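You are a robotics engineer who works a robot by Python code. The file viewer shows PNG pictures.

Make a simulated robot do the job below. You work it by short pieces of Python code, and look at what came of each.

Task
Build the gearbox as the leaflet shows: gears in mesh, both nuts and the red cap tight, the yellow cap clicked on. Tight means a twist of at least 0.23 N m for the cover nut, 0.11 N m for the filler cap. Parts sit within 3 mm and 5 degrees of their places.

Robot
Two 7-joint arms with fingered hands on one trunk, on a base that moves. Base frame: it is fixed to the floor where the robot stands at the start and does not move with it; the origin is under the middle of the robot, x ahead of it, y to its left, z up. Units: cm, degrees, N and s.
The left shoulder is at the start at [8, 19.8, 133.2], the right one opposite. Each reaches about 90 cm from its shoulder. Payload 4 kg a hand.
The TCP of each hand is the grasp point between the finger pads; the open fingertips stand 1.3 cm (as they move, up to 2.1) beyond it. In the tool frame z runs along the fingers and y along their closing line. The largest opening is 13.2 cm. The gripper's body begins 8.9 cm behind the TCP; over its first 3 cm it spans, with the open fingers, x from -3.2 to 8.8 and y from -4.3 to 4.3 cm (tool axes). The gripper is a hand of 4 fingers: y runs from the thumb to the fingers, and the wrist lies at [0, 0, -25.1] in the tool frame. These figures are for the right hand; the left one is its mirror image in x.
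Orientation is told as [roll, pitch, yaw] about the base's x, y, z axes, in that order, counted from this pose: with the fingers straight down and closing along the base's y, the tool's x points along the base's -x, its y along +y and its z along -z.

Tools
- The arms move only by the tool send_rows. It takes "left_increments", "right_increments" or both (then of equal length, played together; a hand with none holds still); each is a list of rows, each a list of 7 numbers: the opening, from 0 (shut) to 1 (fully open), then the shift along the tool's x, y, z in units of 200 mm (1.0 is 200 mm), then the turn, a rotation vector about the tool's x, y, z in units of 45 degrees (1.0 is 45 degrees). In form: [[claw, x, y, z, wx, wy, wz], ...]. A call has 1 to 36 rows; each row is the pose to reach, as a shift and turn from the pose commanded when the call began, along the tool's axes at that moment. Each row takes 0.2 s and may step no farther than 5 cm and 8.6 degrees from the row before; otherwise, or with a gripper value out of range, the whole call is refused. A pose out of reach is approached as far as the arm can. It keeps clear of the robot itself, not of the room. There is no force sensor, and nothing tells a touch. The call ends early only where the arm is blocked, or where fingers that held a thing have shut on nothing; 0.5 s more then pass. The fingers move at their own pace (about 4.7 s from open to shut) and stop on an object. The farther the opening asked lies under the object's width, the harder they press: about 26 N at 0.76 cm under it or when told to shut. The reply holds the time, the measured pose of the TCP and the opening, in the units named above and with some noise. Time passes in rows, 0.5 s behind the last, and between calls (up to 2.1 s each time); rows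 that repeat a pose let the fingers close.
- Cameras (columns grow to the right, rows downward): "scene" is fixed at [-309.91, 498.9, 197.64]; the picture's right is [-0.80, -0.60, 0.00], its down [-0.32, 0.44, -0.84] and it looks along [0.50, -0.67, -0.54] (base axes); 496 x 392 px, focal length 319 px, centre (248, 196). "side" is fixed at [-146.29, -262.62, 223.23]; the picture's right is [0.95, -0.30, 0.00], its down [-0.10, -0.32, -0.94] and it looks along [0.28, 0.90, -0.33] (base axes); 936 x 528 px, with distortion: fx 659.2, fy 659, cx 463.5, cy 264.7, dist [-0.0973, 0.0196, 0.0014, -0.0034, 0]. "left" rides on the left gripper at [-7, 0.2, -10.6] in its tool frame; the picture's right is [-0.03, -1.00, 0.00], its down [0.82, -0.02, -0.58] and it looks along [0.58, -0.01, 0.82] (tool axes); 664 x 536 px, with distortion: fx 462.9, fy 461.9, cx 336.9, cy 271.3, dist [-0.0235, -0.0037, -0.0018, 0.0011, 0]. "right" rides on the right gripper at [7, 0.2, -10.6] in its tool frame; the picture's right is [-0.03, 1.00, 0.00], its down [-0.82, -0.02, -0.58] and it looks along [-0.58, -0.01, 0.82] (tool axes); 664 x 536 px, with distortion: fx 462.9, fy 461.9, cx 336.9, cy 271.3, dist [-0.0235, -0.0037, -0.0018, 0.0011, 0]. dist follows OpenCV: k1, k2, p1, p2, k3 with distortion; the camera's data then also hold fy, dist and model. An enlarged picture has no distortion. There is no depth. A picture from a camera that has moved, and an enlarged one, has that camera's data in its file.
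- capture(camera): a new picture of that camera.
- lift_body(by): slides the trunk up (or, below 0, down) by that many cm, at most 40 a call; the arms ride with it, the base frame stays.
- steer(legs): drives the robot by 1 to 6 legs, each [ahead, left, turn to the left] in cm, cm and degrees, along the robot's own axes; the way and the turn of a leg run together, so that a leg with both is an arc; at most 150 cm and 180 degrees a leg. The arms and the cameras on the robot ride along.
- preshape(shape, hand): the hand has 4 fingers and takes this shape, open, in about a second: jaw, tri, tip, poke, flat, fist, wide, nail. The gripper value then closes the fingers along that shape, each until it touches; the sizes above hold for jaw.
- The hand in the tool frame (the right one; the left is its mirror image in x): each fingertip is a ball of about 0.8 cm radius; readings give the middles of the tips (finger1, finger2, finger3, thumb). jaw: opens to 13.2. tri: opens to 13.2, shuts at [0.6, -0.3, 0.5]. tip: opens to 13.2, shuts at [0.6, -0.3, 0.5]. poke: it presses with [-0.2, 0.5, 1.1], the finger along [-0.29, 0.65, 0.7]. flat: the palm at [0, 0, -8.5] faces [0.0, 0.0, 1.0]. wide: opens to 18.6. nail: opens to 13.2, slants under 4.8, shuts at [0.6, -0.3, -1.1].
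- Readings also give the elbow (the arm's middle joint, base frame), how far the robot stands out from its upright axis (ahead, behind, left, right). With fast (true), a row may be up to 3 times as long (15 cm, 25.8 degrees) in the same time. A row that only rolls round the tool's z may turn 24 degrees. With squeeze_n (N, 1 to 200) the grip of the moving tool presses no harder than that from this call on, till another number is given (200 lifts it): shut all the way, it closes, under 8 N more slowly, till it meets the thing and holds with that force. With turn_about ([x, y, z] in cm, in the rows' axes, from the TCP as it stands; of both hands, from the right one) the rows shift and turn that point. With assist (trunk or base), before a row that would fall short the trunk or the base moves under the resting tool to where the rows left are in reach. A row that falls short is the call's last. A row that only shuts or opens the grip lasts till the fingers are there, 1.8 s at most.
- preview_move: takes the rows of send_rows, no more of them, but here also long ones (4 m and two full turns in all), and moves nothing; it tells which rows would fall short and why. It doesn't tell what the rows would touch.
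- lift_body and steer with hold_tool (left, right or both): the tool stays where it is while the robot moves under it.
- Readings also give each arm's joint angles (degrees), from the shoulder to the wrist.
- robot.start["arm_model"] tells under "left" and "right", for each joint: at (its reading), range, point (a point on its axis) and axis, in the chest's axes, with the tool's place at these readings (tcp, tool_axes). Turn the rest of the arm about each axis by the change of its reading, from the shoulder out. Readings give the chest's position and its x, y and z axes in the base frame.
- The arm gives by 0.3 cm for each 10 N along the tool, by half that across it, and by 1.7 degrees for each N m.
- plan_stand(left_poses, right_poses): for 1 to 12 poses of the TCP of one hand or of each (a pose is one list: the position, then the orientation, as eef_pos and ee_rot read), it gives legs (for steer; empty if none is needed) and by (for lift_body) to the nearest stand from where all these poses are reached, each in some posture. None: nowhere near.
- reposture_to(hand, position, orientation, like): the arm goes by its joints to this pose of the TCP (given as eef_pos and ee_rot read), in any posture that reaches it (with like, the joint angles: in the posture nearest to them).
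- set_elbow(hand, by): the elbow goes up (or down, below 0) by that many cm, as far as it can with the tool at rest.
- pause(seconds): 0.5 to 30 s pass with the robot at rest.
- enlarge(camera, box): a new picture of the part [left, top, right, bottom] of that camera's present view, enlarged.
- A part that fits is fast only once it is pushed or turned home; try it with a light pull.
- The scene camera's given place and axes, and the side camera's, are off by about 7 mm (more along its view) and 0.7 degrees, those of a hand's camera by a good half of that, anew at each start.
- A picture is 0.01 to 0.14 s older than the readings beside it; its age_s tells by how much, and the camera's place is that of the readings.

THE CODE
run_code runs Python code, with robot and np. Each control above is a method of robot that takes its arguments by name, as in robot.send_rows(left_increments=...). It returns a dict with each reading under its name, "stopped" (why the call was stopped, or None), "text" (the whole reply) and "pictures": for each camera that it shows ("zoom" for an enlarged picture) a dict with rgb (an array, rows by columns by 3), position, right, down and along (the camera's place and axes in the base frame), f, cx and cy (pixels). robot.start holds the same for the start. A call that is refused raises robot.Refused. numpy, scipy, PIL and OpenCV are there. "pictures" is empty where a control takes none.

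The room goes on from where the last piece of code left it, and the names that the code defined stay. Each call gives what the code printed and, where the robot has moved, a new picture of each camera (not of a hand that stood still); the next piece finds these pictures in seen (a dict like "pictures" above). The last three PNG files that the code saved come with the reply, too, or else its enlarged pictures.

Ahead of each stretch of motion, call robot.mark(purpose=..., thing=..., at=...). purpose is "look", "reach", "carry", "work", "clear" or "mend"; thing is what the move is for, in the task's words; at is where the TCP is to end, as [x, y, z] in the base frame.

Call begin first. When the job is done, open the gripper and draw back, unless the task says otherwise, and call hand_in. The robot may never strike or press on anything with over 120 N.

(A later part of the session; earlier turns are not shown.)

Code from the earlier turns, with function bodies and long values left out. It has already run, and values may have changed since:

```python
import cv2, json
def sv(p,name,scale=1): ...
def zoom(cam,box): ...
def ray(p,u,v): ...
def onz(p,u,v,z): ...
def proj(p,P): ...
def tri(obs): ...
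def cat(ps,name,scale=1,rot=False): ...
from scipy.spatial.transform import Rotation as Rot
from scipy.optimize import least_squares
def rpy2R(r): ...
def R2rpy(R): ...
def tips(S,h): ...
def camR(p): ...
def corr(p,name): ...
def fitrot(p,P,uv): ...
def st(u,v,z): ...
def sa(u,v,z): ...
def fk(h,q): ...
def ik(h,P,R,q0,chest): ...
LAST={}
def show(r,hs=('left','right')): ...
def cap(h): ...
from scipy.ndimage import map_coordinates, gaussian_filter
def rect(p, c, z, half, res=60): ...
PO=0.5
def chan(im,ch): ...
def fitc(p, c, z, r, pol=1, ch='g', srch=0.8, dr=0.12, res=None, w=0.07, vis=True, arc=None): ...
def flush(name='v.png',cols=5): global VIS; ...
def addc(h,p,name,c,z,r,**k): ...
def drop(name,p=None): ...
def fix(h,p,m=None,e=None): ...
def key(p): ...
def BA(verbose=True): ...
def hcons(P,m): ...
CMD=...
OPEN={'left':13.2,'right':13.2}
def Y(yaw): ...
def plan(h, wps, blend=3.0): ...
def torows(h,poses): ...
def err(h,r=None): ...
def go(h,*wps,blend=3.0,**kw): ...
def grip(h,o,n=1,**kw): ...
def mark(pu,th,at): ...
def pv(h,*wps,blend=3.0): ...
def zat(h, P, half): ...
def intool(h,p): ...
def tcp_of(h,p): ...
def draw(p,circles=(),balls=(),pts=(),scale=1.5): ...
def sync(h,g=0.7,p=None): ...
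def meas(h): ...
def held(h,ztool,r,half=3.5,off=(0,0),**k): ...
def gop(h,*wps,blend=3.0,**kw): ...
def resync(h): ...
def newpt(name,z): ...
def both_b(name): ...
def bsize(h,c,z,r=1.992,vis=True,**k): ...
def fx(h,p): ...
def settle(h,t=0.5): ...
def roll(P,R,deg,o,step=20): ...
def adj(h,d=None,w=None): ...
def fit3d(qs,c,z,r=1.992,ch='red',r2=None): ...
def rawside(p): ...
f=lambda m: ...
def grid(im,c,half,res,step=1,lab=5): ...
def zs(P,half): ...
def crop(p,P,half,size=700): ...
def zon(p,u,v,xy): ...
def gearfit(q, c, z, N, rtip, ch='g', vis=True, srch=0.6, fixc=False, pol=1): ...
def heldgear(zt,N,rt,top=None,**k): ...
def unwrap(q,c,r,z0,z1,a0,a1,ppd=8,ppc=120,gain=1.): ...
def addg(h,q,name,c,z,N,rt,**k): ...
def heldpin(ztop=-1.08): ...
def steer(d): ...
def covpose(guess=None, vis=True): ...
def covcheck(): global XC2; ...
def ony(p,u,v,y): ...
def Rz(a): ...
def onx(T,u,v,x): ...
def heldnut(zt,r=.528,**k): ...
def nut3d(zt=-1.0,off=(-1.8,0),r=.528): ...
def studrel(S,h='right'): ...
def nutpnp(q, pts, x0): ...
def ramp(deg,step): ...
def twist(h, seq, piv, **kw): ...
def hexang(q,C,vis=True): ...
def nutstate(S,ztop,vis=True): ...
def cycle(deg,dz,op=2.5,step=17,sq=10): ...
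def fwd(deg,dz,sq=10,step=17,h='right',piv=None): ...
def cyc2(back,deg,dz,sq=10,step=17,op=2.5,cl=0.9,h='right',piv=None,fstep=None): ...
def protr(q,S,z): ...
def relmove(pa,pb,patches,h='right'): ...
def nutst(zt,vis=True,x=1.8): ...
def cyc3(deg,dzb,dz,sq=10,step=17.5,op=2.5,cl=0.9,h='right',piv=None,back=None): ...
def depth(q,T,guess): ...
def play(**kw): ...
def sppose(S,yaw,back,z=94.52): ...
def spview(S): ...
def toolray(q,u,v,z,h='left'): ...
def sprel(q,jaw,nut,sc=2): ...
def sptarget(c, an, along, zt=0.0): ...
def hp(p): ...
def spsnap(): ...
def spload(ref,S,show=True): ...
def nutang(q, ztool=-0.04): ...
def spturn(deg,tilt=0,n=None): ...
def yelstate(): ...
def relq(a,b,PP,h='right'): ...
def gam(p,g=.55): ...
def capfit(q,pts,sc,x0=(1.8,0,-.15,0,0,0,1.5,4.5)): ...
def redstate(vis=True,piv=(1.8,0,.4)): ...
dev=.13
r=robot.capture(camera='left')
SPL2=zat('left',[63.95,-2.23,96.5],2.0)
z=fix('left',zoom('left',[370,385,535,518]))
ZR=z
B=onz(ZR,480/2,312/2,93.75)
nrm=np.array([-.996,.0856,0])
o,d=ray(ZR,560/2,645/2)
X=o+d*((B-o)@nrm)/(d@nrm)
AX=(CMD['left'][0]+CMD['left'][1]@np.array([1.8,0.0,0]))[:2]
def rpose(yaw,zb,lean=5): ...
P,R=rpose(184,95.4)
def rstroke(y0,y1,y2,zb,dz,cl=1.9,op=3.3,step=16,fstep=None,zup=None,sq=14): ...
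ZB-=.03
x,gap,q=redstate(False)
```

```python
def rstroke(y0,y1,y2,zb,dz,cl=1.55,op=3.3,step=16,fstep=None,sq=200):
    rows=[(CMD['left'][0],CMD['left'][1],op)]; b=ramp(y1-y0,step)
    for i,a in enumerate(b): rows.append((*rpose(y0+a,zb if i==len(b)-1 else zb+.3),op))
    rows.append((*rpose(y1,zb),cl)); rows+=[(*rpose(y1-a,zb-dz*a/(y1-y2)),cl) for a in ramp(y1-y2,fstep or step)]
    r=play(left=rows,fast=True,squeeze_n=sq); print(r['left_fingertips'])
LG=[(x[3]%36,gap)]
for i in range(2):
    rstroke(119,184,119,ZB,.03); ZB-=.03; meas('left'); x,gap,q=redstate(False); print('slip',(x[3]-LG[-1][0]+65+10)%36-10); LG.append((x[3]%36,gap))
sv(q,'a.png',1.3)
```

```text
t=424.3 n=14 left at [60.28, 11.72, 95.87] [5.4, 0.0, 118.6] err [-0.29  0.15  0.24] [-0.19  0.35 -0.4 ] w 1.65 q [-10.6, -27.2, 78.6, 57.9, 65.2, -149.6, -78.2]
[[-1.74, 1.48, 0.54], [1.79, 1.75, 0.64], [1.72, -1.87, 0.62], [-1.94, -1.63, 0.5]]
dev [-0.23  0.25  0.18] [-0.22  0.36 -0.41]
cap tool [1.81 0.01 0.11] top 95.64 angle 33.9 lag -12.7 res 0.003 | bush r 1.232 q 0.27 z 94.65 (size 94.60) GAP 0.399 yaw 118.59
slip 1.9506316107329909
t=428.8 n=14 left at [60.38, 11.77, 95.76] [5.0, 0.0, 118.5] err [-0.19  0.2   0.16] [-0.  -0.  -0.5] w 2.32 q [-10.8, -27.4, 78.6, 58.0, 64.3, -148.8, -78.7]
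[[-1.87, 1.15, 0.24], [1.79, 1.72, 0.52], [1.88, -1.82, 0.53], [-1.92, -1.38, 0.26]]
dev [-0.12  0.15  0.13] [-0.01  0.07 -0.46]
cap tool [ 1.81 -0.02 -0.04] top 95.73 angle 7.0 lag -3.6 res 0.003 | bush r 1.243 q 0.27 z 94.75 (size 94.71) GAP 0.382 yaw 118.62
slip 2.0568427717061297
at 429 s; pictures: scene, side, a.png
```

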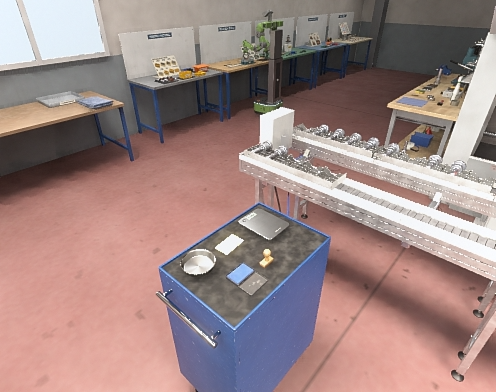

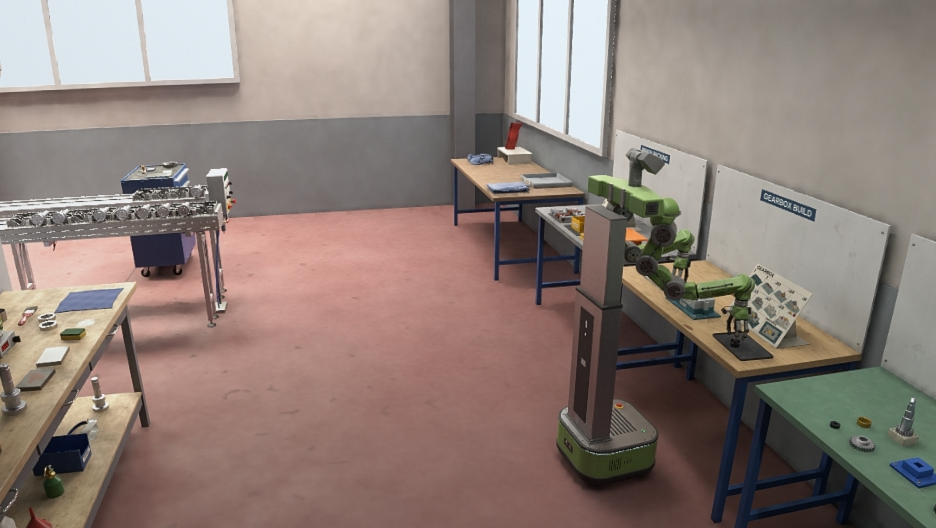

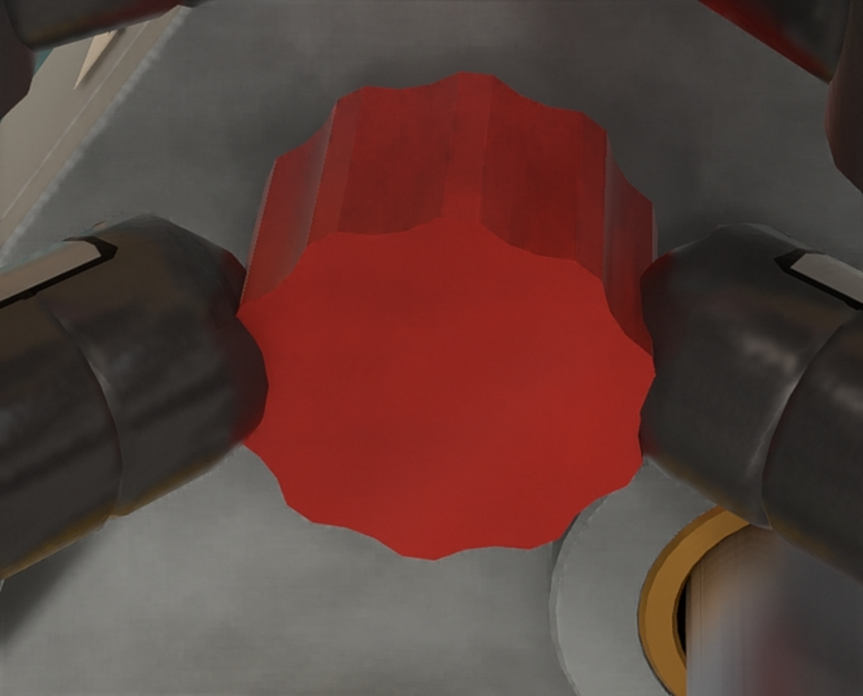

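```python
for i in range(8):
    rstroke(119,184,119,ZB,.023); ZB-=.023; meas('left'); x,gap,q=redstate(False); sl=(x[3]-LG[-1][0]+65+10)%36-10; print('slip %.1f'%sl); LG.append((x[3]%36,gap))
    if abs(sl)>7: break
sv(q,'a.png',1); print(np.array(LG).T,ZB)
```

```text
t=433.6 n=14 left at [60.43, 11.77, 95.76] [5.6, -0.1, 118.7] err [-0.14  0.2   0.18] [-0.2   0.57 -0.3 ] w 2.09 q [-10.7, -26.6, 77.8, 58.2, 65.7, -150.2, -77.4]
[[-1.72, 0.17, -0.2], [1.77, 1.61, 0.36], [1.78, -1.83, 0.47], [-1.82, -0.81, -0.03]]
dev [-0.06  0.16  0.1 ] [-0.14  0.53 -0.35]
cap tool [ 1.79  0.03 -0.01] top 95.60 angle 19.6 lag 9.0 res 0.003 | bush r 1.231 q 0.26 z 94.65 (size 94.60) GAP 0.354 yaw 118.60
slip 5.6
t=438.1 n=14 left at [60.35, 11.78, 95.74] [5.3, 0.0, 118.6] err [-0.22  0.21  0.19] [-0.14  0.26 -0.4 ] w 1.59 q [-10.7, -27.0, 78.4, 58.2, 65.7, -150.3, -77.5]
[[-1.79, 1.54, 0.53], [1.8, 1.86, 0.59], [1.73, -1.86, 0.68], [-1.85, -1.62, 0.46]]
dev [-0.21  0.22  0.18] [-0.19  0.3  -0.41]
cap tool [1.82 0.03 0.11] top 95.61 angle 30.1 lag -16.4 res 0.003 | bush r 1.237 q 0.27 z 94.69 (size 94.65) GAP 0.326 yaw 118.59
slip 3.5
t=442.4 n=14 left at [60.38, 11.77, 95.71] [5.3, 0.0, 118.6] err [-0.19  0.2   0.18] [-0.14  0.26 -0.4 ] w 1.56 q [-10.6, -28.1, 81.1, 55.5, 63.6, -147.7, -79.6]
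[[-1.77, 1.55, 0.49], [1.8, 1.86, 0.59], [1.82, -1.81, 0.57], [-1.92, -1.53, 0.49]]
dev [-0.17  0.21  0.17] [-0.21  0.34 -0.39]
cap tool [1.79 0.05 0.13] top 95.57 angle 7.7 lag -2.9 res 0.003 | bush r 1.236 q 0.27 z 94.66 (size 94.64) GAP 0.304 yaw 118.62
slip 6.6
t=446.7 n=14 left at [60.32, 11.54, 95.72] [5.5, 0.1, 118.8] err [-0.25 -0.03  0.21] [-0.33  0.39 -0.2 ] w 2.26 q [-10.6, -28.5, 81.7, 55.0, 62.9, -146.7, -80.3]
[[-1.75, 1.27, 0.42], [1.74, 1.87, 0.43], [1.79, -1.87, 0.55], [-1.9, -1.71, 0.39]]
dev [-0.14  0.08  0.21] [-0.32  0.37 -0.25]
cap tool [1.79 0.   0.08] top 95.62 angle 18.3 lag 7.6 res 0.003 | bush r 1.240 q 0.27 z 94.74 (size 94.68) GAP 0.281 yaw 118.74
slip 3.6
t=451.3 n=14 left at [60.52, 11.72, 95.59] [5.3, -0.1, 118.7] err [-0.05  0.15  0.11] [-0.06  0.31 -0.3 ] w 2.2 q [-10.7, -29.4, 84.0, 52.5, 61.2, -144.8, -82.0]
[[-1.82, 0.98, 0.11], [1.8, 1.69, 0.41], [1.84, -1.77, 0.5], [-1.71, -1.2, 0.17]]
dev [-0.08  0.2   0.06] [-0.08  0.35 -0.3 ]
cap tool [1.84 0.02 0.06] top 95.43 angle 30.2 lag -16.5 res 0.003 | bush r 1.233 q 0.28 z 94.59 (size 94.62) GAP 0.239 yaw 118.70
slip 4.8
t=456.0 n=14 left at [60.32, 11.68, 95.54] [5.1, -0.2, 118.7] err [-0.25  0.11  0.08] [ 0.13  0.18 -0.3 ] w 2.12 q [-10.9, -30.4, 86.0, 50.8, 59.4, -142.8, -83.5]
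[[-1.78, 0.66, 0.1], [1.83, 1.64, 0.46], [1.81, -1.96, 0.48], [-1.71, -1.2, 0.17]]
dev [-0.2   0.1   0.07] [ 0.09  0.2  -0.29]
cap tool [ 1.8  -0.03  0.09] top 95.43 angle 6.5 lag -4.2 res 0.003 | bush r 1.236 q 0.28 z 94.61 (size 94.65) GAP 0.221 yaw 118.71
slip 5.4
t=460.6 n=14 left at [60.3, 11.75, 95.66] [5.4, 0.3, 118.5] err [-0.27  0.18  0.22] [-0.46  0.21 -0.5 ] w 1.5 q [-10.5, -28.8, 83.0, 54.1, 63.2, -147.0, -80.4]
[[-1.83, 1.47, 0.48], [1.77, 1.78, 0.68], [1.83, -1.82, 0.52], [-1.86, -1.61, 0.5]]
dev [-0.16  0.23  0.23] [-0.37  0.25 -0.47]
cap tool [1.85 0.06 0.17] top 95.51 angle 17.4 lag 6.8 res 0.003 | bush r 1.240 q 0.29 z 94.71 (size 94.68) GAP 0.199 yaw 118.56
slip 3.8
t=465.9 n=14 left at [60.39, 11.7, 95.56] [5.4, -0.2, 118.8] err [-0.18  0.13  0.15] [-0.02  0.45 -0.2 ] w 1.95 q [-10.7, -28.7, 83.0, 53.7, 62.7, -146.7, -80.3]
[[-1.81, 0.26, -0.19], [1.77, 1.74, 0.53], [1.8, -1.83, 0.41], [-1.8, -0.79, -0.06]]
dev [-0.14  0.17  0.17] [-0.06  0.42 -0.22]
cap tool [1.8  0.04 0.1 ] top 95.50 angle 30.2 lag -16.5 res 0.003 | bush r 1.241 q 0.28 z 94.72 (size 94.69) GAP 0.184 yaw 118.76
slip 5.9
[[24.98 33.93  6.99 19.6  30.14  7.7  18.33 30.15  6.55 17.36 30.24]
 [ 0.42  0.4   0.38  0.35  0.33  0.3   0.28  0.24  0.22  0.2   0.18]] 95.09600000000003
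at 466 s; pictures: scene, side, a.png
```

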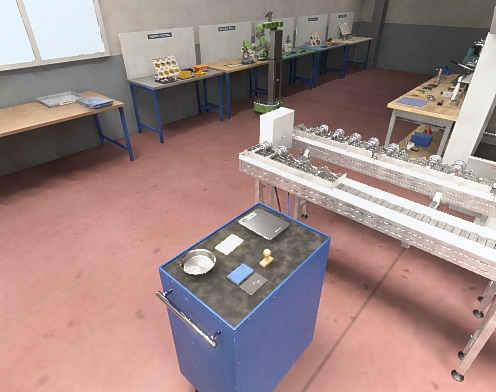

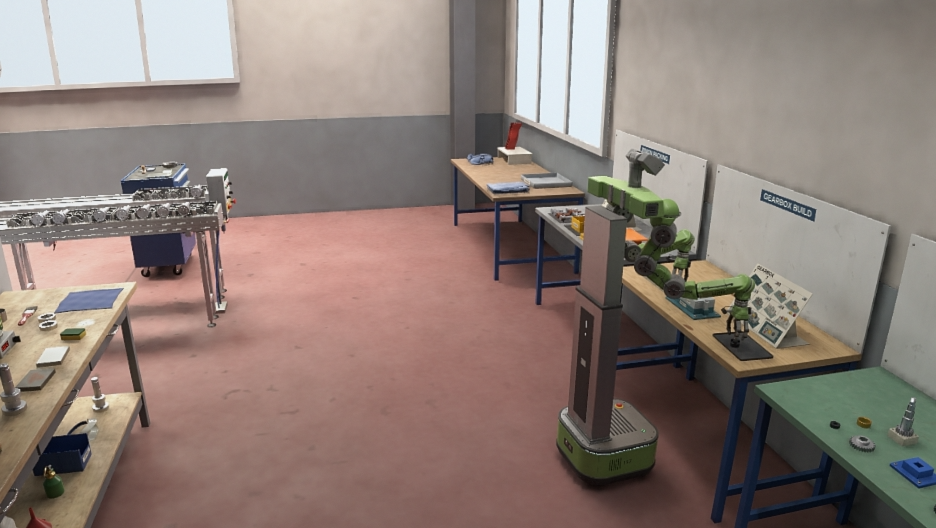

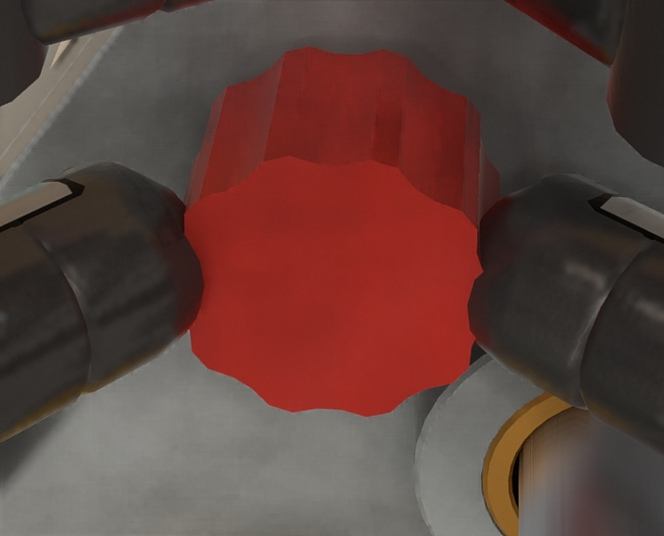

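```python
for i in range(8):
    rstroke(119,184,119,ZB,.028); ZB-=.028; meas('left'); x,gap,q=redstate(False); sl=(x[3]-LG[-1][0]+65+10)%36-10; print('slip %.1f'%sl); LG.append((x[3]%36,gap))
    if not (0<sl<8) or gap<.012: break
    FREE=cap('left')
sv(q,'a.png',1); print(np.array(LG[10:]).T,ZB)
```

```text
t=470.4 n=14 left at [60.37, 11.71, 95.53] [5.4, -0.1, 118.8] err [-0.2   0.14  0.14] [-0.11  0.4  -0.2 ] w 2.32 q [-10.6, -29.2, 83.6, 53.3, 62.3, -146.0, -80.8]
[[-1.88, 1.01, 0.21], [1.85, 1.81, 0.44], [1.74, -1.82, 0.51], [-1.76, -1.36, 0.16]]
dev [-0.16  0.18  0.16] [-0.1   0.38 -0.24]
cap tool [1.82 0.03 0.09] top 95.47 angle 6.2 lag -4.5 res 0.003 | bush r 1.247 q 0.29 z 94.73 (size 94.75) GAP 0.144 yaw 118.72
slip 5.0
t=475.1 n=14 left at [60.39, 11.77, 95.49] [5.4, -0.2, 118.5] err [-0.18  0.2   0.13] [-0.02  0.45 -0.5 ] w 1.93 q [-10.7, -30.1, 85.6, 51.1, 60.5, -144.0, -82.7]
[[-1.81, 0.21, -0.21], [1.84, 1.59, 0.3], [1.74, -1.82, 0.51], [-1.75, -0.79, 0.07]]
dev [-0.15  0.22  0.08] [-0.01  0.47 -0.43]
cap tool [1.89 0.01 0.  ] top 95.38 angle 17.2 lag 6.6 res 0.004 | bush r 1.231 q 0.30 z 94.65 (size 94.60) GAP 0.135 yaw 118.64
slip 4.0
t=479.2 n=14 left at [60.35, 11.81, 95.5] [5.5, 0.2, 118.7] err [-0.22  0.24  0.17] [-0.42  0.34 -0.3 ] w 2.22 q [-10.5, -30.7, 86.8, 50.2, 60.0, -142.8, -83.6]
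[[-1.88, 1.17, 0.32], [1.76, 1.8, 0.51], [1.8, -2.03, 0.52], [-1.76, -1.52, 0.29]]
dev [-0.21  0.2   0.15] [-0.46  0.38 -0.29]
cap tool [ 1.85 -0.03  0.07] top 95.38 angle 28.3 lag 17.5 res 0.003 | bush r 1.240 q 0.29 z 94.68 (size 94.68) GAP 0.101 yaw 118.76
slip 4.0
t=484.2 n=14 left at [60.3, 11.69, 95.44] [5.4, 0.0, 118.8] err [-0.27  0.12  0.14] [-0.19  0.35 -0.2 ] w 2.01 q [-10.7, -29.3, 83.5, 53.9, 62.5, -146.2, -80.6]
[[-1.78, 0.37, -0.23], [1.79, 1.64, 0.37], [1.85, -1.81, 0.5], [-1.79, -0.72, 0.03]]
dev [-0.21  0.17  0.17] [-0.24  0.29 -0.2 ]
cap tool [ 1.78 -0.01 -0.01] top 95.50 angle 6.6 lag -4.2 res 0.003 | bush r 1.271 q 0.28 z 94.85 (size 94.97) GAP 0.055 yaw 118.81
slip 7.3
t=488.9 n=14 left at [60.41, 11.64, 95.49] [5.6, -0.1, 118.5] err [-0.16  0.07  0.22] [-0.2   0.57 -0.5 ] w 2.0 q [-10.7, -29.3, 84.5, 52.4, 62.4, -146.2, -81.0]
[[-1.8, 0.2, -0.37], [1.84, 1.72, 0.41], [1.76, -1.78, 0.48], [-1.78, -0.83, -0.01]]
dev [-0.13  0.13  0.2 ] [-0.19  0.57 -0.5 ]
cap tool [1.83 0.04 0.06] top 95.41 angle 18.2 lag 7.7 res 0.003 | bush r 1.249 q 0.29 z 94.76 (size 94.77) GAP 0.051 yaw 118.51
slip 4.6
t=493.2 n=14 left at [60.43, 11.6, 95.51] [5.5, -0.4, 118.7] err [-0.14  0.03  0.26] [ 0.11  0.63 -0.3 ] w 2.16 q [-10.7, -28.9, 83.8, 53.3, 63.0, -147.1, -80.0]
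[[-1.8, 1.1, 0.19], [1.77, 1.83, 0.5], [1.81, -1.96, 0.5], [-1.78, -1.45, 0.33]]
dev [-0.1   0.1   0.23] [ 0.02  0.59 -0.25]
cap tool [1.79 0.03 0.12] top 95.31 angle 5.5 lag -5.3 res 0.003 | bush r 1.235 q 0.30 z 94.67 (size 94.63) GAP 0.041 yaw 118.79
slip 16.3
[[30.24  6.23 17.24 28.26  6.6  18.2   5.47]
 [ 0.18  0.14  0.13  0.1   0.06  0.05  0.04]] 94.928
at 493 s; pictures: scene, side, a.png
```

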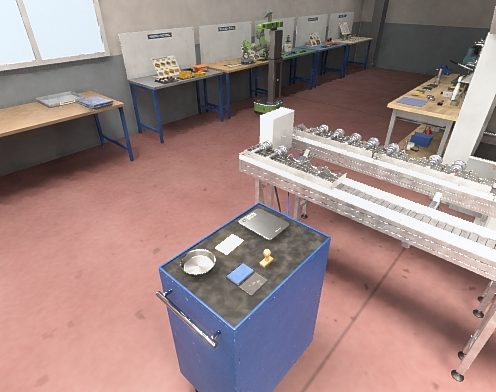

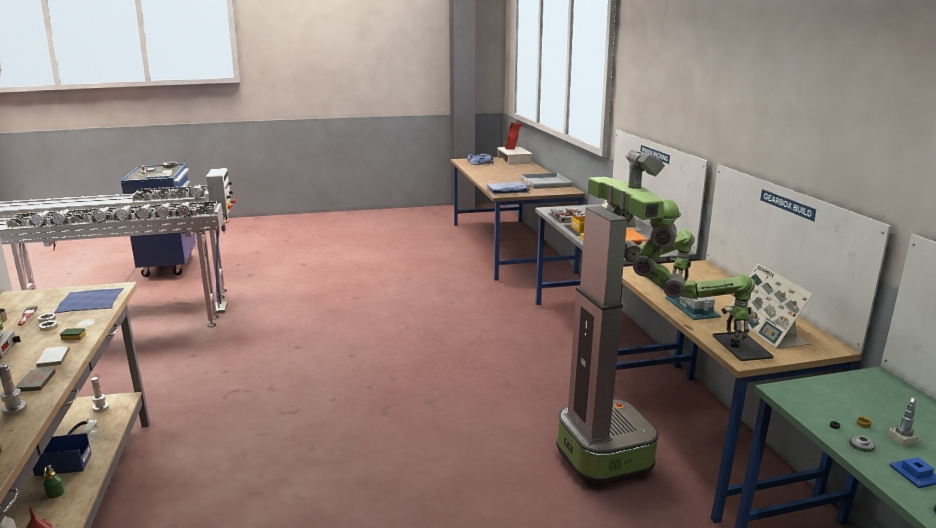

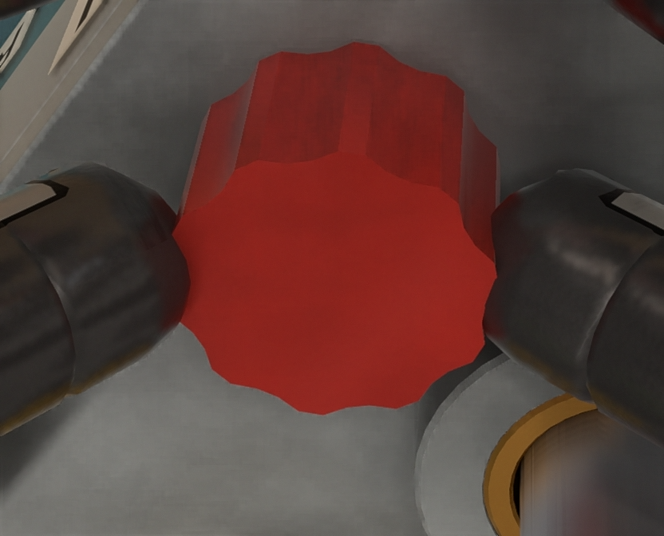

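```python
def rtight(y0,y1,y2,zb,lean=5,cl=0.5,op=3.3):
    P,R=CMD['left']; rows=[(P,R,op)] if OPEN['left']<op else []; b=ramp(y1-y0,8.4)
    for i,a in enumerate(b): rows.append((*rpose(y0+a,zb if i==len(b)-1 else zb+.3*(abs(y1-y0)>20),lean),op))
    rows+=[(*rpose(y1,zb,lean),cl)]*2; rows+=[(*rpose(y1-a,zb,lean),cl) for a in ramp(y1-y2,5)]
    r=play(left=rows,squeeze_n=200); print(r['left_fingertips'])
ZB=94.86
rtight(119,158,124,ZB); meas('left'); x,gap,q=redstate(False); print('turned %.1f of 34'%((LG[-1][0]-x[3]+1)%36-1)); LG.append((x[3]%36,gap)); T1=cap('left'); T1z=fix('left',zoom('left',[265,215,425,344])); sv(T1z,'a.png',1.3)
```

```text
t=503.1 n=17 left at [60.27, 11.5, 95.35] [5.2, 0.0, 123.8] err [-0.16  0.01  0.17] [-0.11  0.17 -0.2 ] w 2.22 q [-10.8, -30.0, 84.2, 53.8, 62.1, -145.5, -76.0]
[[-1.85, 0.22, -0.36], [1.82, 1.62, 0.37], [1.79, -1.85, 0.39], [-1.76, -0.86, -0.11]]
dev [-0.12  0.    0.16] [-0.08  0.19 -0.17]
cap tool [1.69 0.   0.01] top 95.33 angle 2.6 lag -13.2 res 0.003 | bush r 1.246 q 0.33 z 94.60 (size 94.74) GAP 0.129 yaw 123.85
turned 2.8 of 34
at 504 s; pictures: scene, left, side, a.png
```

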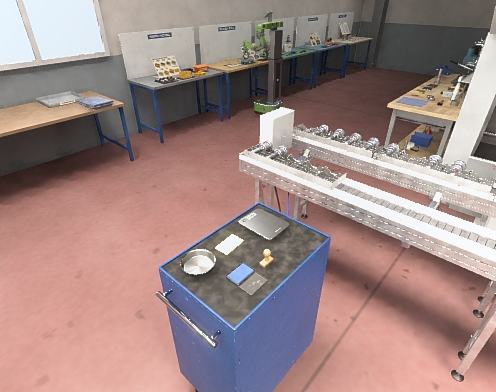

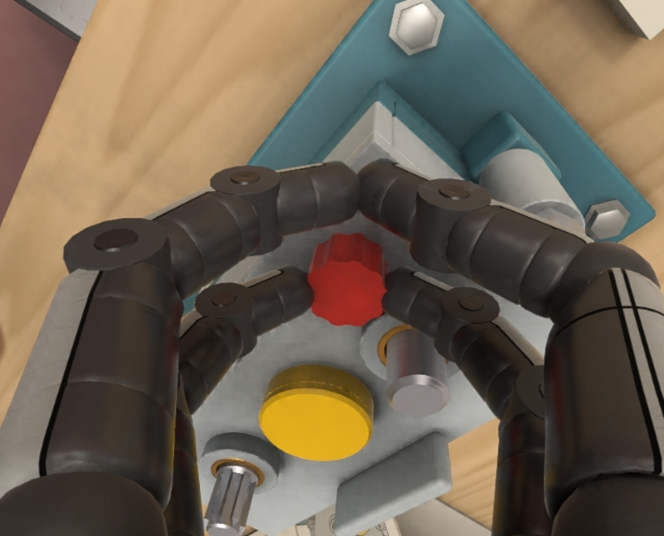

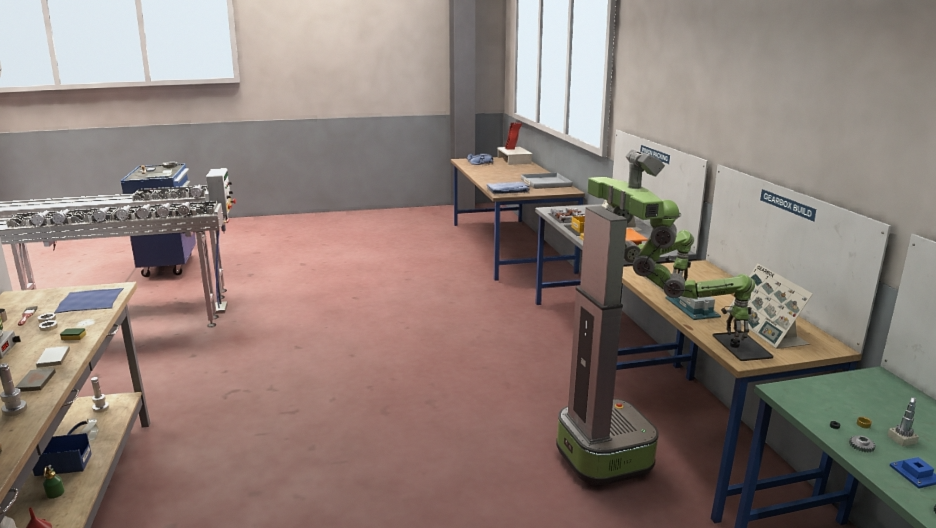

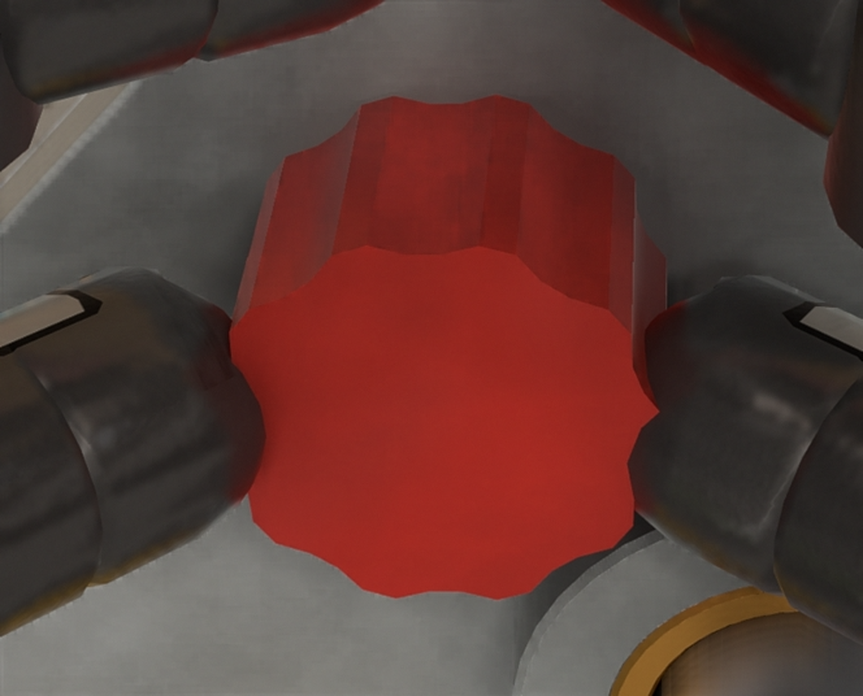

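```python
def campose_rel(pa,pb,pts,h='left',show=True):
    # true pose of picture b, taking picture a's reported pose as right; pts: (u,v,half,z) in a
    qa=fix(h,pa); qb=fix(h,pb); X=[];U=[]
    for u,v,half,z in pts:
        c=onz(qa,u,v,z); res=30
        A=rect(qa,c,z,half,res); B=rect(qb,c,z,half+.7,res); A,B=[cv2.cvtColor(i,cv2.COLOR_RGB2GRAY).astype('float32') for i in (A,B)]
        m=cv2.matchTemplate(B,A,cv2.TM_CCOEFF_NORMED); j=np.unravel_index(m.argmax(),m.shape); W=np.array([[1,0,j[1]],[0,1,j[0]]],'float32')
        try: cc,W=cv2.findTransformECC(A,B,W,cv2.MOTION_TRANSLATION,(3,100,1e-6),None,3)
        except Exception: continue
        if cc<.93: print('skip',u,v,round(cc,2)); continue
        d=(W[:,2]-(B.shape[0]-A.shape[0])/2)/res; X.append(c); U.append(proj(qb,c+[-d[1],-d[0],0])[0])
    X=np.array(X);U=np.array(U); T,Rb=tcp_of(h,pb)
    s=least_squares(lambda x:(proj(qb,(X-T-x[:3])@Rot.from_rotvec(np.radians(x[3:])).as_matrix()+T)-U).ravel(),np.zeros(6),loss='soft_l1',f_scale=.2)
    sd=np.sqrt(np.diag(np.linalg.inv(s.jac.T@s.jac)))*np.sqrt((s.fun**2).sum()/(len(s.fun)-6))
    if show: print(len(X),'pts rms %.2f'%s.fun.std(),'sd',sd)
    return T+s.x[:3],Rot.from_rotvec(np.radians(s.x[3:])).as_matrix()@Rb
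PT1=[(416,24,1.1,86.8),(382,103,.5,93.7),(610,216,.7,86.8),(316,425,2.2,95.2),(416,396,.8,97.0),(231,522,.8,97.4),(228,460,1.4,94.7),(652,213,.6,86.0),(445,473,.6,96.0),(340,487,.5,93.7),(510,120,.6,88.5)]
def give(pl,cl,pf,cf,pts):
    Tf,Rf=campose_rel(pl,pf,pts); Tl,Rl=tcp_of('left',pl)
    print('loaded minus free: shift',(Tl-cl[0])-(Tf-cf[0]),'turn',np.degrees(Rot.from_matrix(Rl@cl[1].T).as_rotvec()-Rot.from_matrix(Rf@cf[1].T).as_rotvec()))
CF=rpose(119,94.956); C1=[a.copy() for a in CMD['left']]
give(T1,C1,FREE,CF,PT1); cat([T1,FREE],'a.png',1.3)
```

```text
skip 416 396 0.73
skip 231 522 0.61
skip 228 460 0.93
skip 652 213 0.89
7 pts rms 1.38 sd [0.2  0.15 0.21 1.11 1.83 0.76]
loaded minus free: shift [ 0.09 -0.08  0.08] turn [-0.45  0.16 -0.38]
at 504 s; pictures: a.png
```

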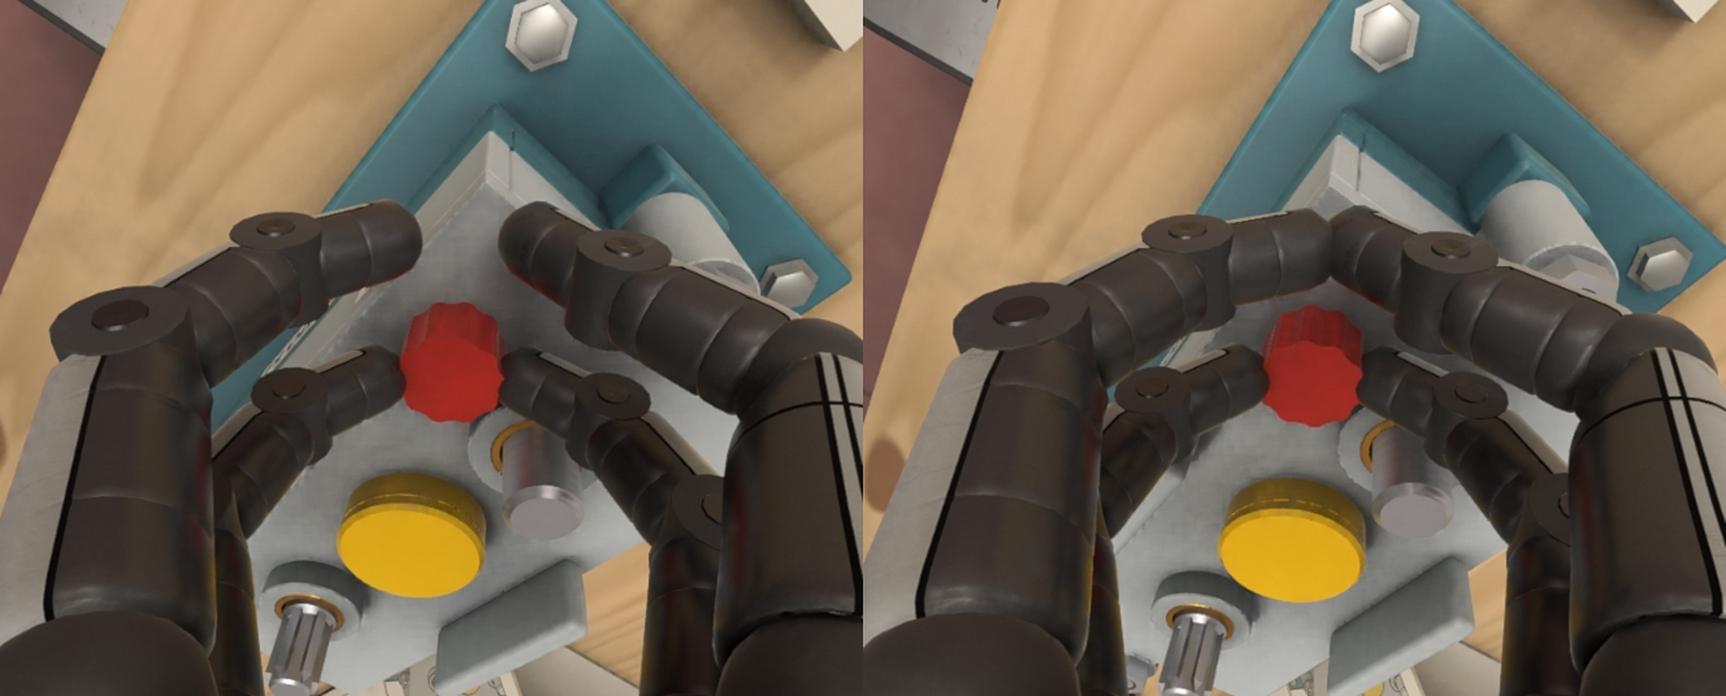

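```python
ps=[]
for i in range(4):
    r=robot.capture(camera='left'); ps.append(r['pictures']['left']); print({k:v for k,v in r.items() if k in('time_s','left_fingertips','left_width')},ps[-1]['age_s'])
cat(ps,'a.png',.67); cat([T1,FREE,seen['left']] if 'left' in seen else [T1,FREE],'b.png',.9)
for p in (T1,FREE,ps[0]): print(tcp_of('left',p)[0],R2rpy(tcp_of('left',p)[1]))
```

```text
{} 0.093
{} 0.099
{} 0.082
{} 0.099
[60.36 11.61 95.43] [  5.17   0.01 123.78]
[60.48 11.76 95.47] [  5.58  -0.12 118.51]
[60.36 11.62 95.39] [  5.16  -0.03 123.75]
at 506 s; pictures: a.png, b.png
```

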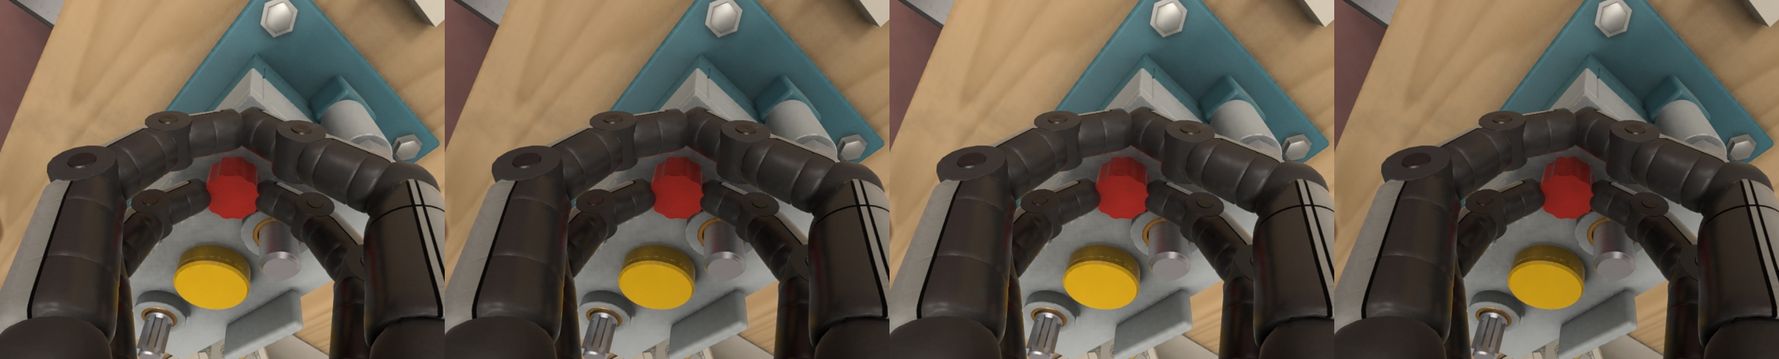

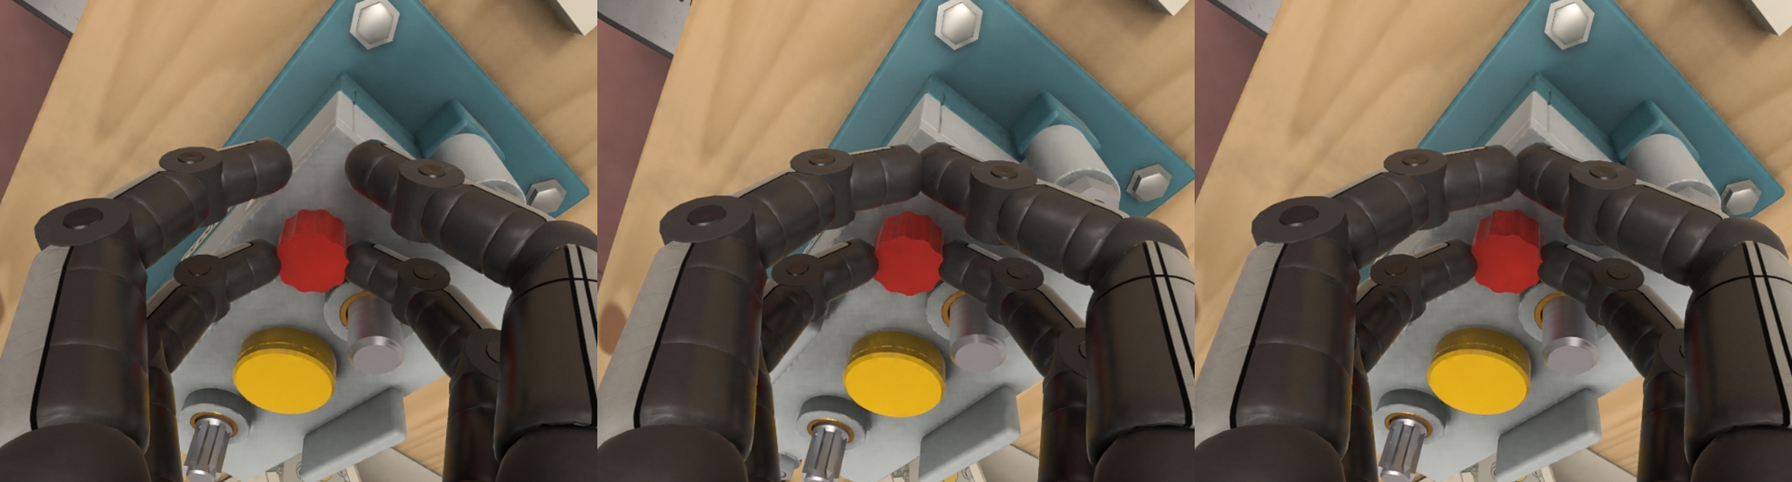

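```python
def npose(yaw,zb,lean=4):
    R=Y(yaw+180)@Rot.from_rotvec([np.radians(lean),0,0]).as_matrix()
    return np.r_[AX,zb-dev]-R@np.array([-1.8,0,.45]),R
P,R=npose(136,95); print('thumb(B)/finger z',(P+R@[-1.8,-1.8,.45]),(P+R@[-1.8,1.8,.45]))
P0,R0=CMD['left']; Pe,Re=npose(136,96.6); Pu,_=npose(136,98.9)
mark('reach','red cap',npose(136,94.76)[0])
rows=[(P0,R0,3.3),(P0+[0,0,.8],R0,3.3),(P0+[0,0,2.4],R0,3.3)]; A=P0+[0,0,4.1]
for f in ramp(192,22)/192:
    Rm=Y(124+192*f)@Rot.from_rotvec([np.radians(-5+9*f),0,0]).as_matrix(); rows.append((A+(Pu-A)*f,Rm,3.3))
rows+=[(Pu+(Pe-Pu)*f,Re,3.3) for f in (.4,.8,1)]
t=robot.preview_move(left_increments=torows('left',rows))['text'].split('\n')[0]; print(len(rows),t)
if 'every row' in t:
    play(left=rows,fast=True); meas('left'); print(LAST['left_fingertips'])
    q=zat('left',np.r_[AX,95],2.2); sv(q,'a.png',1.5)
```

```text
thumb(B)/finger z [60.16  8.69 95.  ] [62.66 11.27 94.74]
16 every row is in reach
t=509.9 n=16 left at [59.99, 11.36, 97.19] [-4.5, 0.1, -44.6] err [-0.15  0.11  0.27] [-0.29  0.42 -0.6 ] w 3.26 q [-11.3, -34.4, 91.6, 51.4, 60.9, -144.0, 115.0]
dev [-0.16  0.02  0.23] [-0.27  0.33 -0.56]
[[-1.81, 2.45, 0.6], [1.82, 2.35, 0.56], [1.85, -2.51, 0.48], [-1.78, -2.51, 0.58]]
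at 510 s; pictures: scene, left, side, a.png
```

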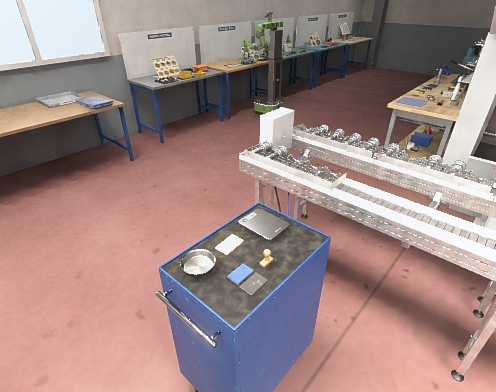

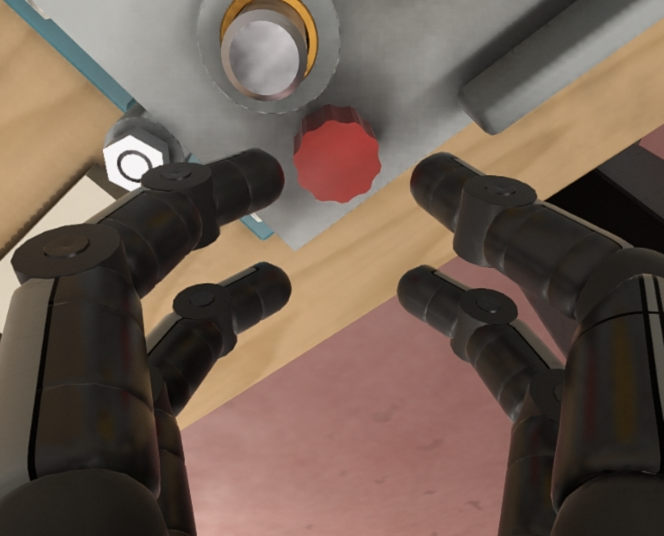

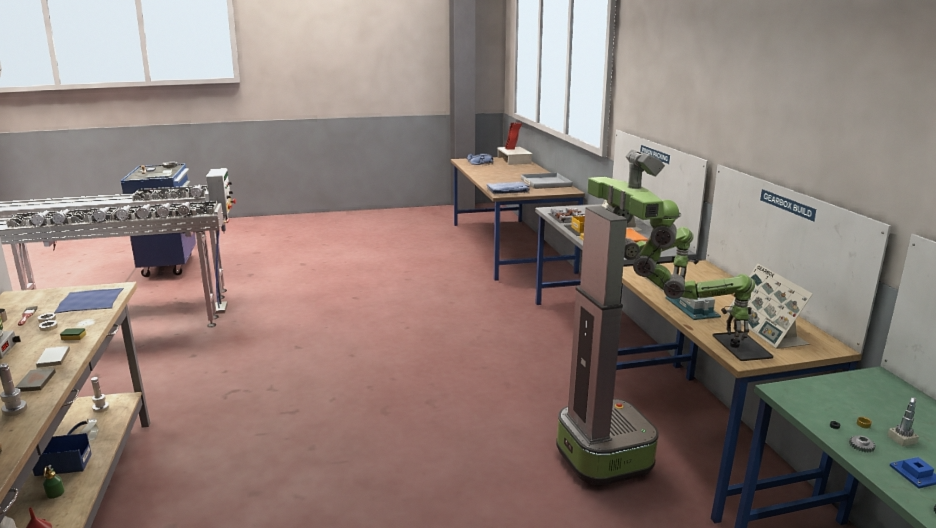

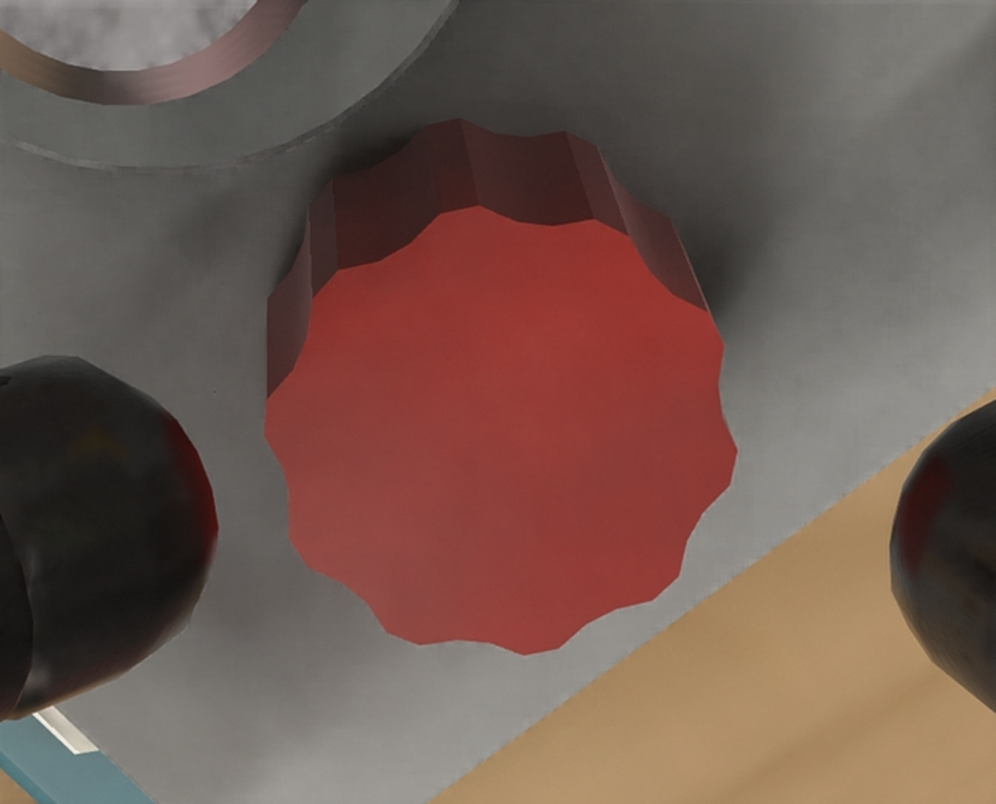

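```python
def red2(zt=.4):
    p=cap('left'); P_,R_=tcp_of('left',p); c0=P_+R_@np.array([-1.8,0,zt]); q=zat('left',c0,2.1); im=np.asarray(q['rgb']).astype(float)
    e=gaussian_filter((im[...,0]-im[...,1]-np.maximum(im[...,1]-im[...,2],0))/(im[...,0]+im[...,1]+25),.8); uc=proj(q,c0)[0]
    m=e>np.where(np.arange(e.shape[0])[:,None]>uc[1],.17,.07)
    cn=max(cv2.findContours(m.astype('uint8'),cv2.RETR_EXTERNAL,cv2.CHAIN_APPROX_NONE)[0],key=len)[:,0,:].astype(float)
    cn=cn[abs(cn[:,0]-uc[0])<115]; far=cn[:,1]>uc[1]; cn[:,1]+=np.where(far,.5,-.5); cn+=PO
    D=np.array([ray(q,u,v)[1] for u,v in cn]); o=q['position']
    def f(x):
        z=np.where(far,x[2],x[2]-1.6); X=o+D*((z-o[2])/D[:,2])[:,None]; d=X[:,:2]-x[:2]; a=abs((np.degrees(np.arctan2(d[:,1],d[:,0]))-x[3]+18)%36-18)
        return np.hypot(*d.T)-np.interp(a,[0,4.5,13.5,18],[1.296,1.3,1.21,1.206])
    S=min((least_squares(f,[c0[0],c0[1],c0[2]+.65,a],loss='cauchy',f_scale=.01,x_scale=[.1,.1,.1,3]) for a in range(0,36,6)),key=lambda s:s.cost); x=S.x
    print('cap',x[:3],'tool',R_.T@(x[:3]-P_),'angle %.1f'%(x[3]%36),'res %.3f'%np.median(abs(S.fun)),'yaw %.2f'%R2rpy(R_)[2]); return x,x[:3]-P_,q
x,rel,q=red2(2.4); W=fix('left',cap('left'))
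for u,v in [(491,135),(463,103)]:
    d=onz(W,u,v,x[2]+.62)-x[:3]; print(d,np.hypot(*d[:2]),np.degrees(np.arctan2(d[1],d[0]))%360-85)
print(AX,CMD['left'][0]+rel)
```

```text
cap [61.34 10.07 95.23] tool [-1.75  0.31  1.86] angle 2.6 res 0.003 yaw -44.53
[-2.17 -3.73  0.62] 4.316025156940113 154.7938086836323
[-0.88 -3.65  0.62] 3.7598653303367007 171.39600795375333
[61.41  9.98] [61.51 10.14 95.04]
at 510 s; pictures: 1599_zoom.png
```

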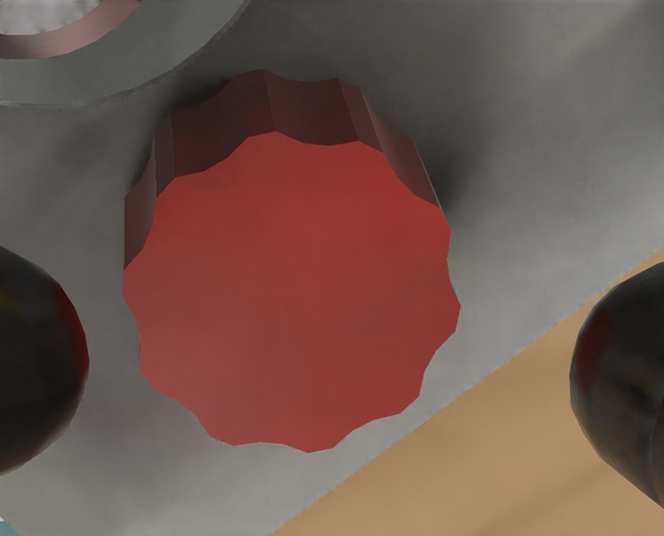

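```python
AX=np.array([61.51,10.14]); ZB=94.64
play(left=[(*npose(136-.5*i,z),3.3) for i,z in enumerate((96.0,95.2,ZB))]); meas('left')
mark('work','red cap',npose(121,ZB)[0])
r=play(left=[(*npose(135,ZB),.5)]*2,squeeze_n=200); print(r['left_fingertips']); meas('left'); N0=cap('left'); CN0=[a.copy() for a in CMD['left']]; x,rel,q0=red2()
r=play(left=[(*npose(135-a,ZB),.5) for a in ramp(14,3.5)]); print(r['left_fingertips']); meas('left'); N1=cap('left'); CN1=[a.copy() for a in CMD['left']]; x,rel,q=red2(); cat([q0,q],'a.png',1.3)
```

```text
t=510.9 n=3 left at [60.15, 11.51, 95.29] [-4.4, 0.0, -45.0] err [-0.11  0.08  0.33] [-0.28  0.28  0.  ] w 3.25 q [-10.8, -32.5, 85.8, 54.9, 60.5, -143.5, 113.6]
dev [-0.15  0.13  0.32] [-0.28  0.3  -0.  ]
t=512.7 n=2 left at [60.04, 11.54, 95.11] [-4.4, 0.2, -45.1] err [-0.22  0.11  0.15] [-0.14  0.42 -0.1 ] w 2.03 q [-10.9, -32.5, 85.6, 55.0, 60.3, -143.4, 113.5]
[[-1.85, 1.56, 0.37], [1.8, 0.55, 0.03], [1.72, -0.53, -0.12], [-1.84, -1.83, 0.4]]
dev [-0.23  0.11  0.18] [-0.16  0.44 -0.06]
cap [61.36 10.16 95.39] tool [-1.93 -0.06 -0.23] angle 2.7 res 0.003 yaw -45.03
t=514.1 n=5 left at [60.37, 11.83, 95.13] [-4.4, 0.2, -58.9] err [-0.24  0.13  0.17] [-0.03  0.45  0.1 ] w 2.08 q [-10.9, -29.9, 83.6, 54.9, 61.6, -146.0, 101.4]
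[[-1.85, 1.56, 0.37], [1.8, 0.55, 0.03], [1.72, -0.53, -0.12], [-1.9, -1.79, 0.34]]
dev [-0.24  0.17  0.2 ] [-0.05  0.41  0.06]
cap [61.34 10.21 95.42] tool [-1.95 -0.06 -0.23] angle 34.8 res 0.003 yaw -58.98
at 514 s; pictures: scene, left, side, a.png
```

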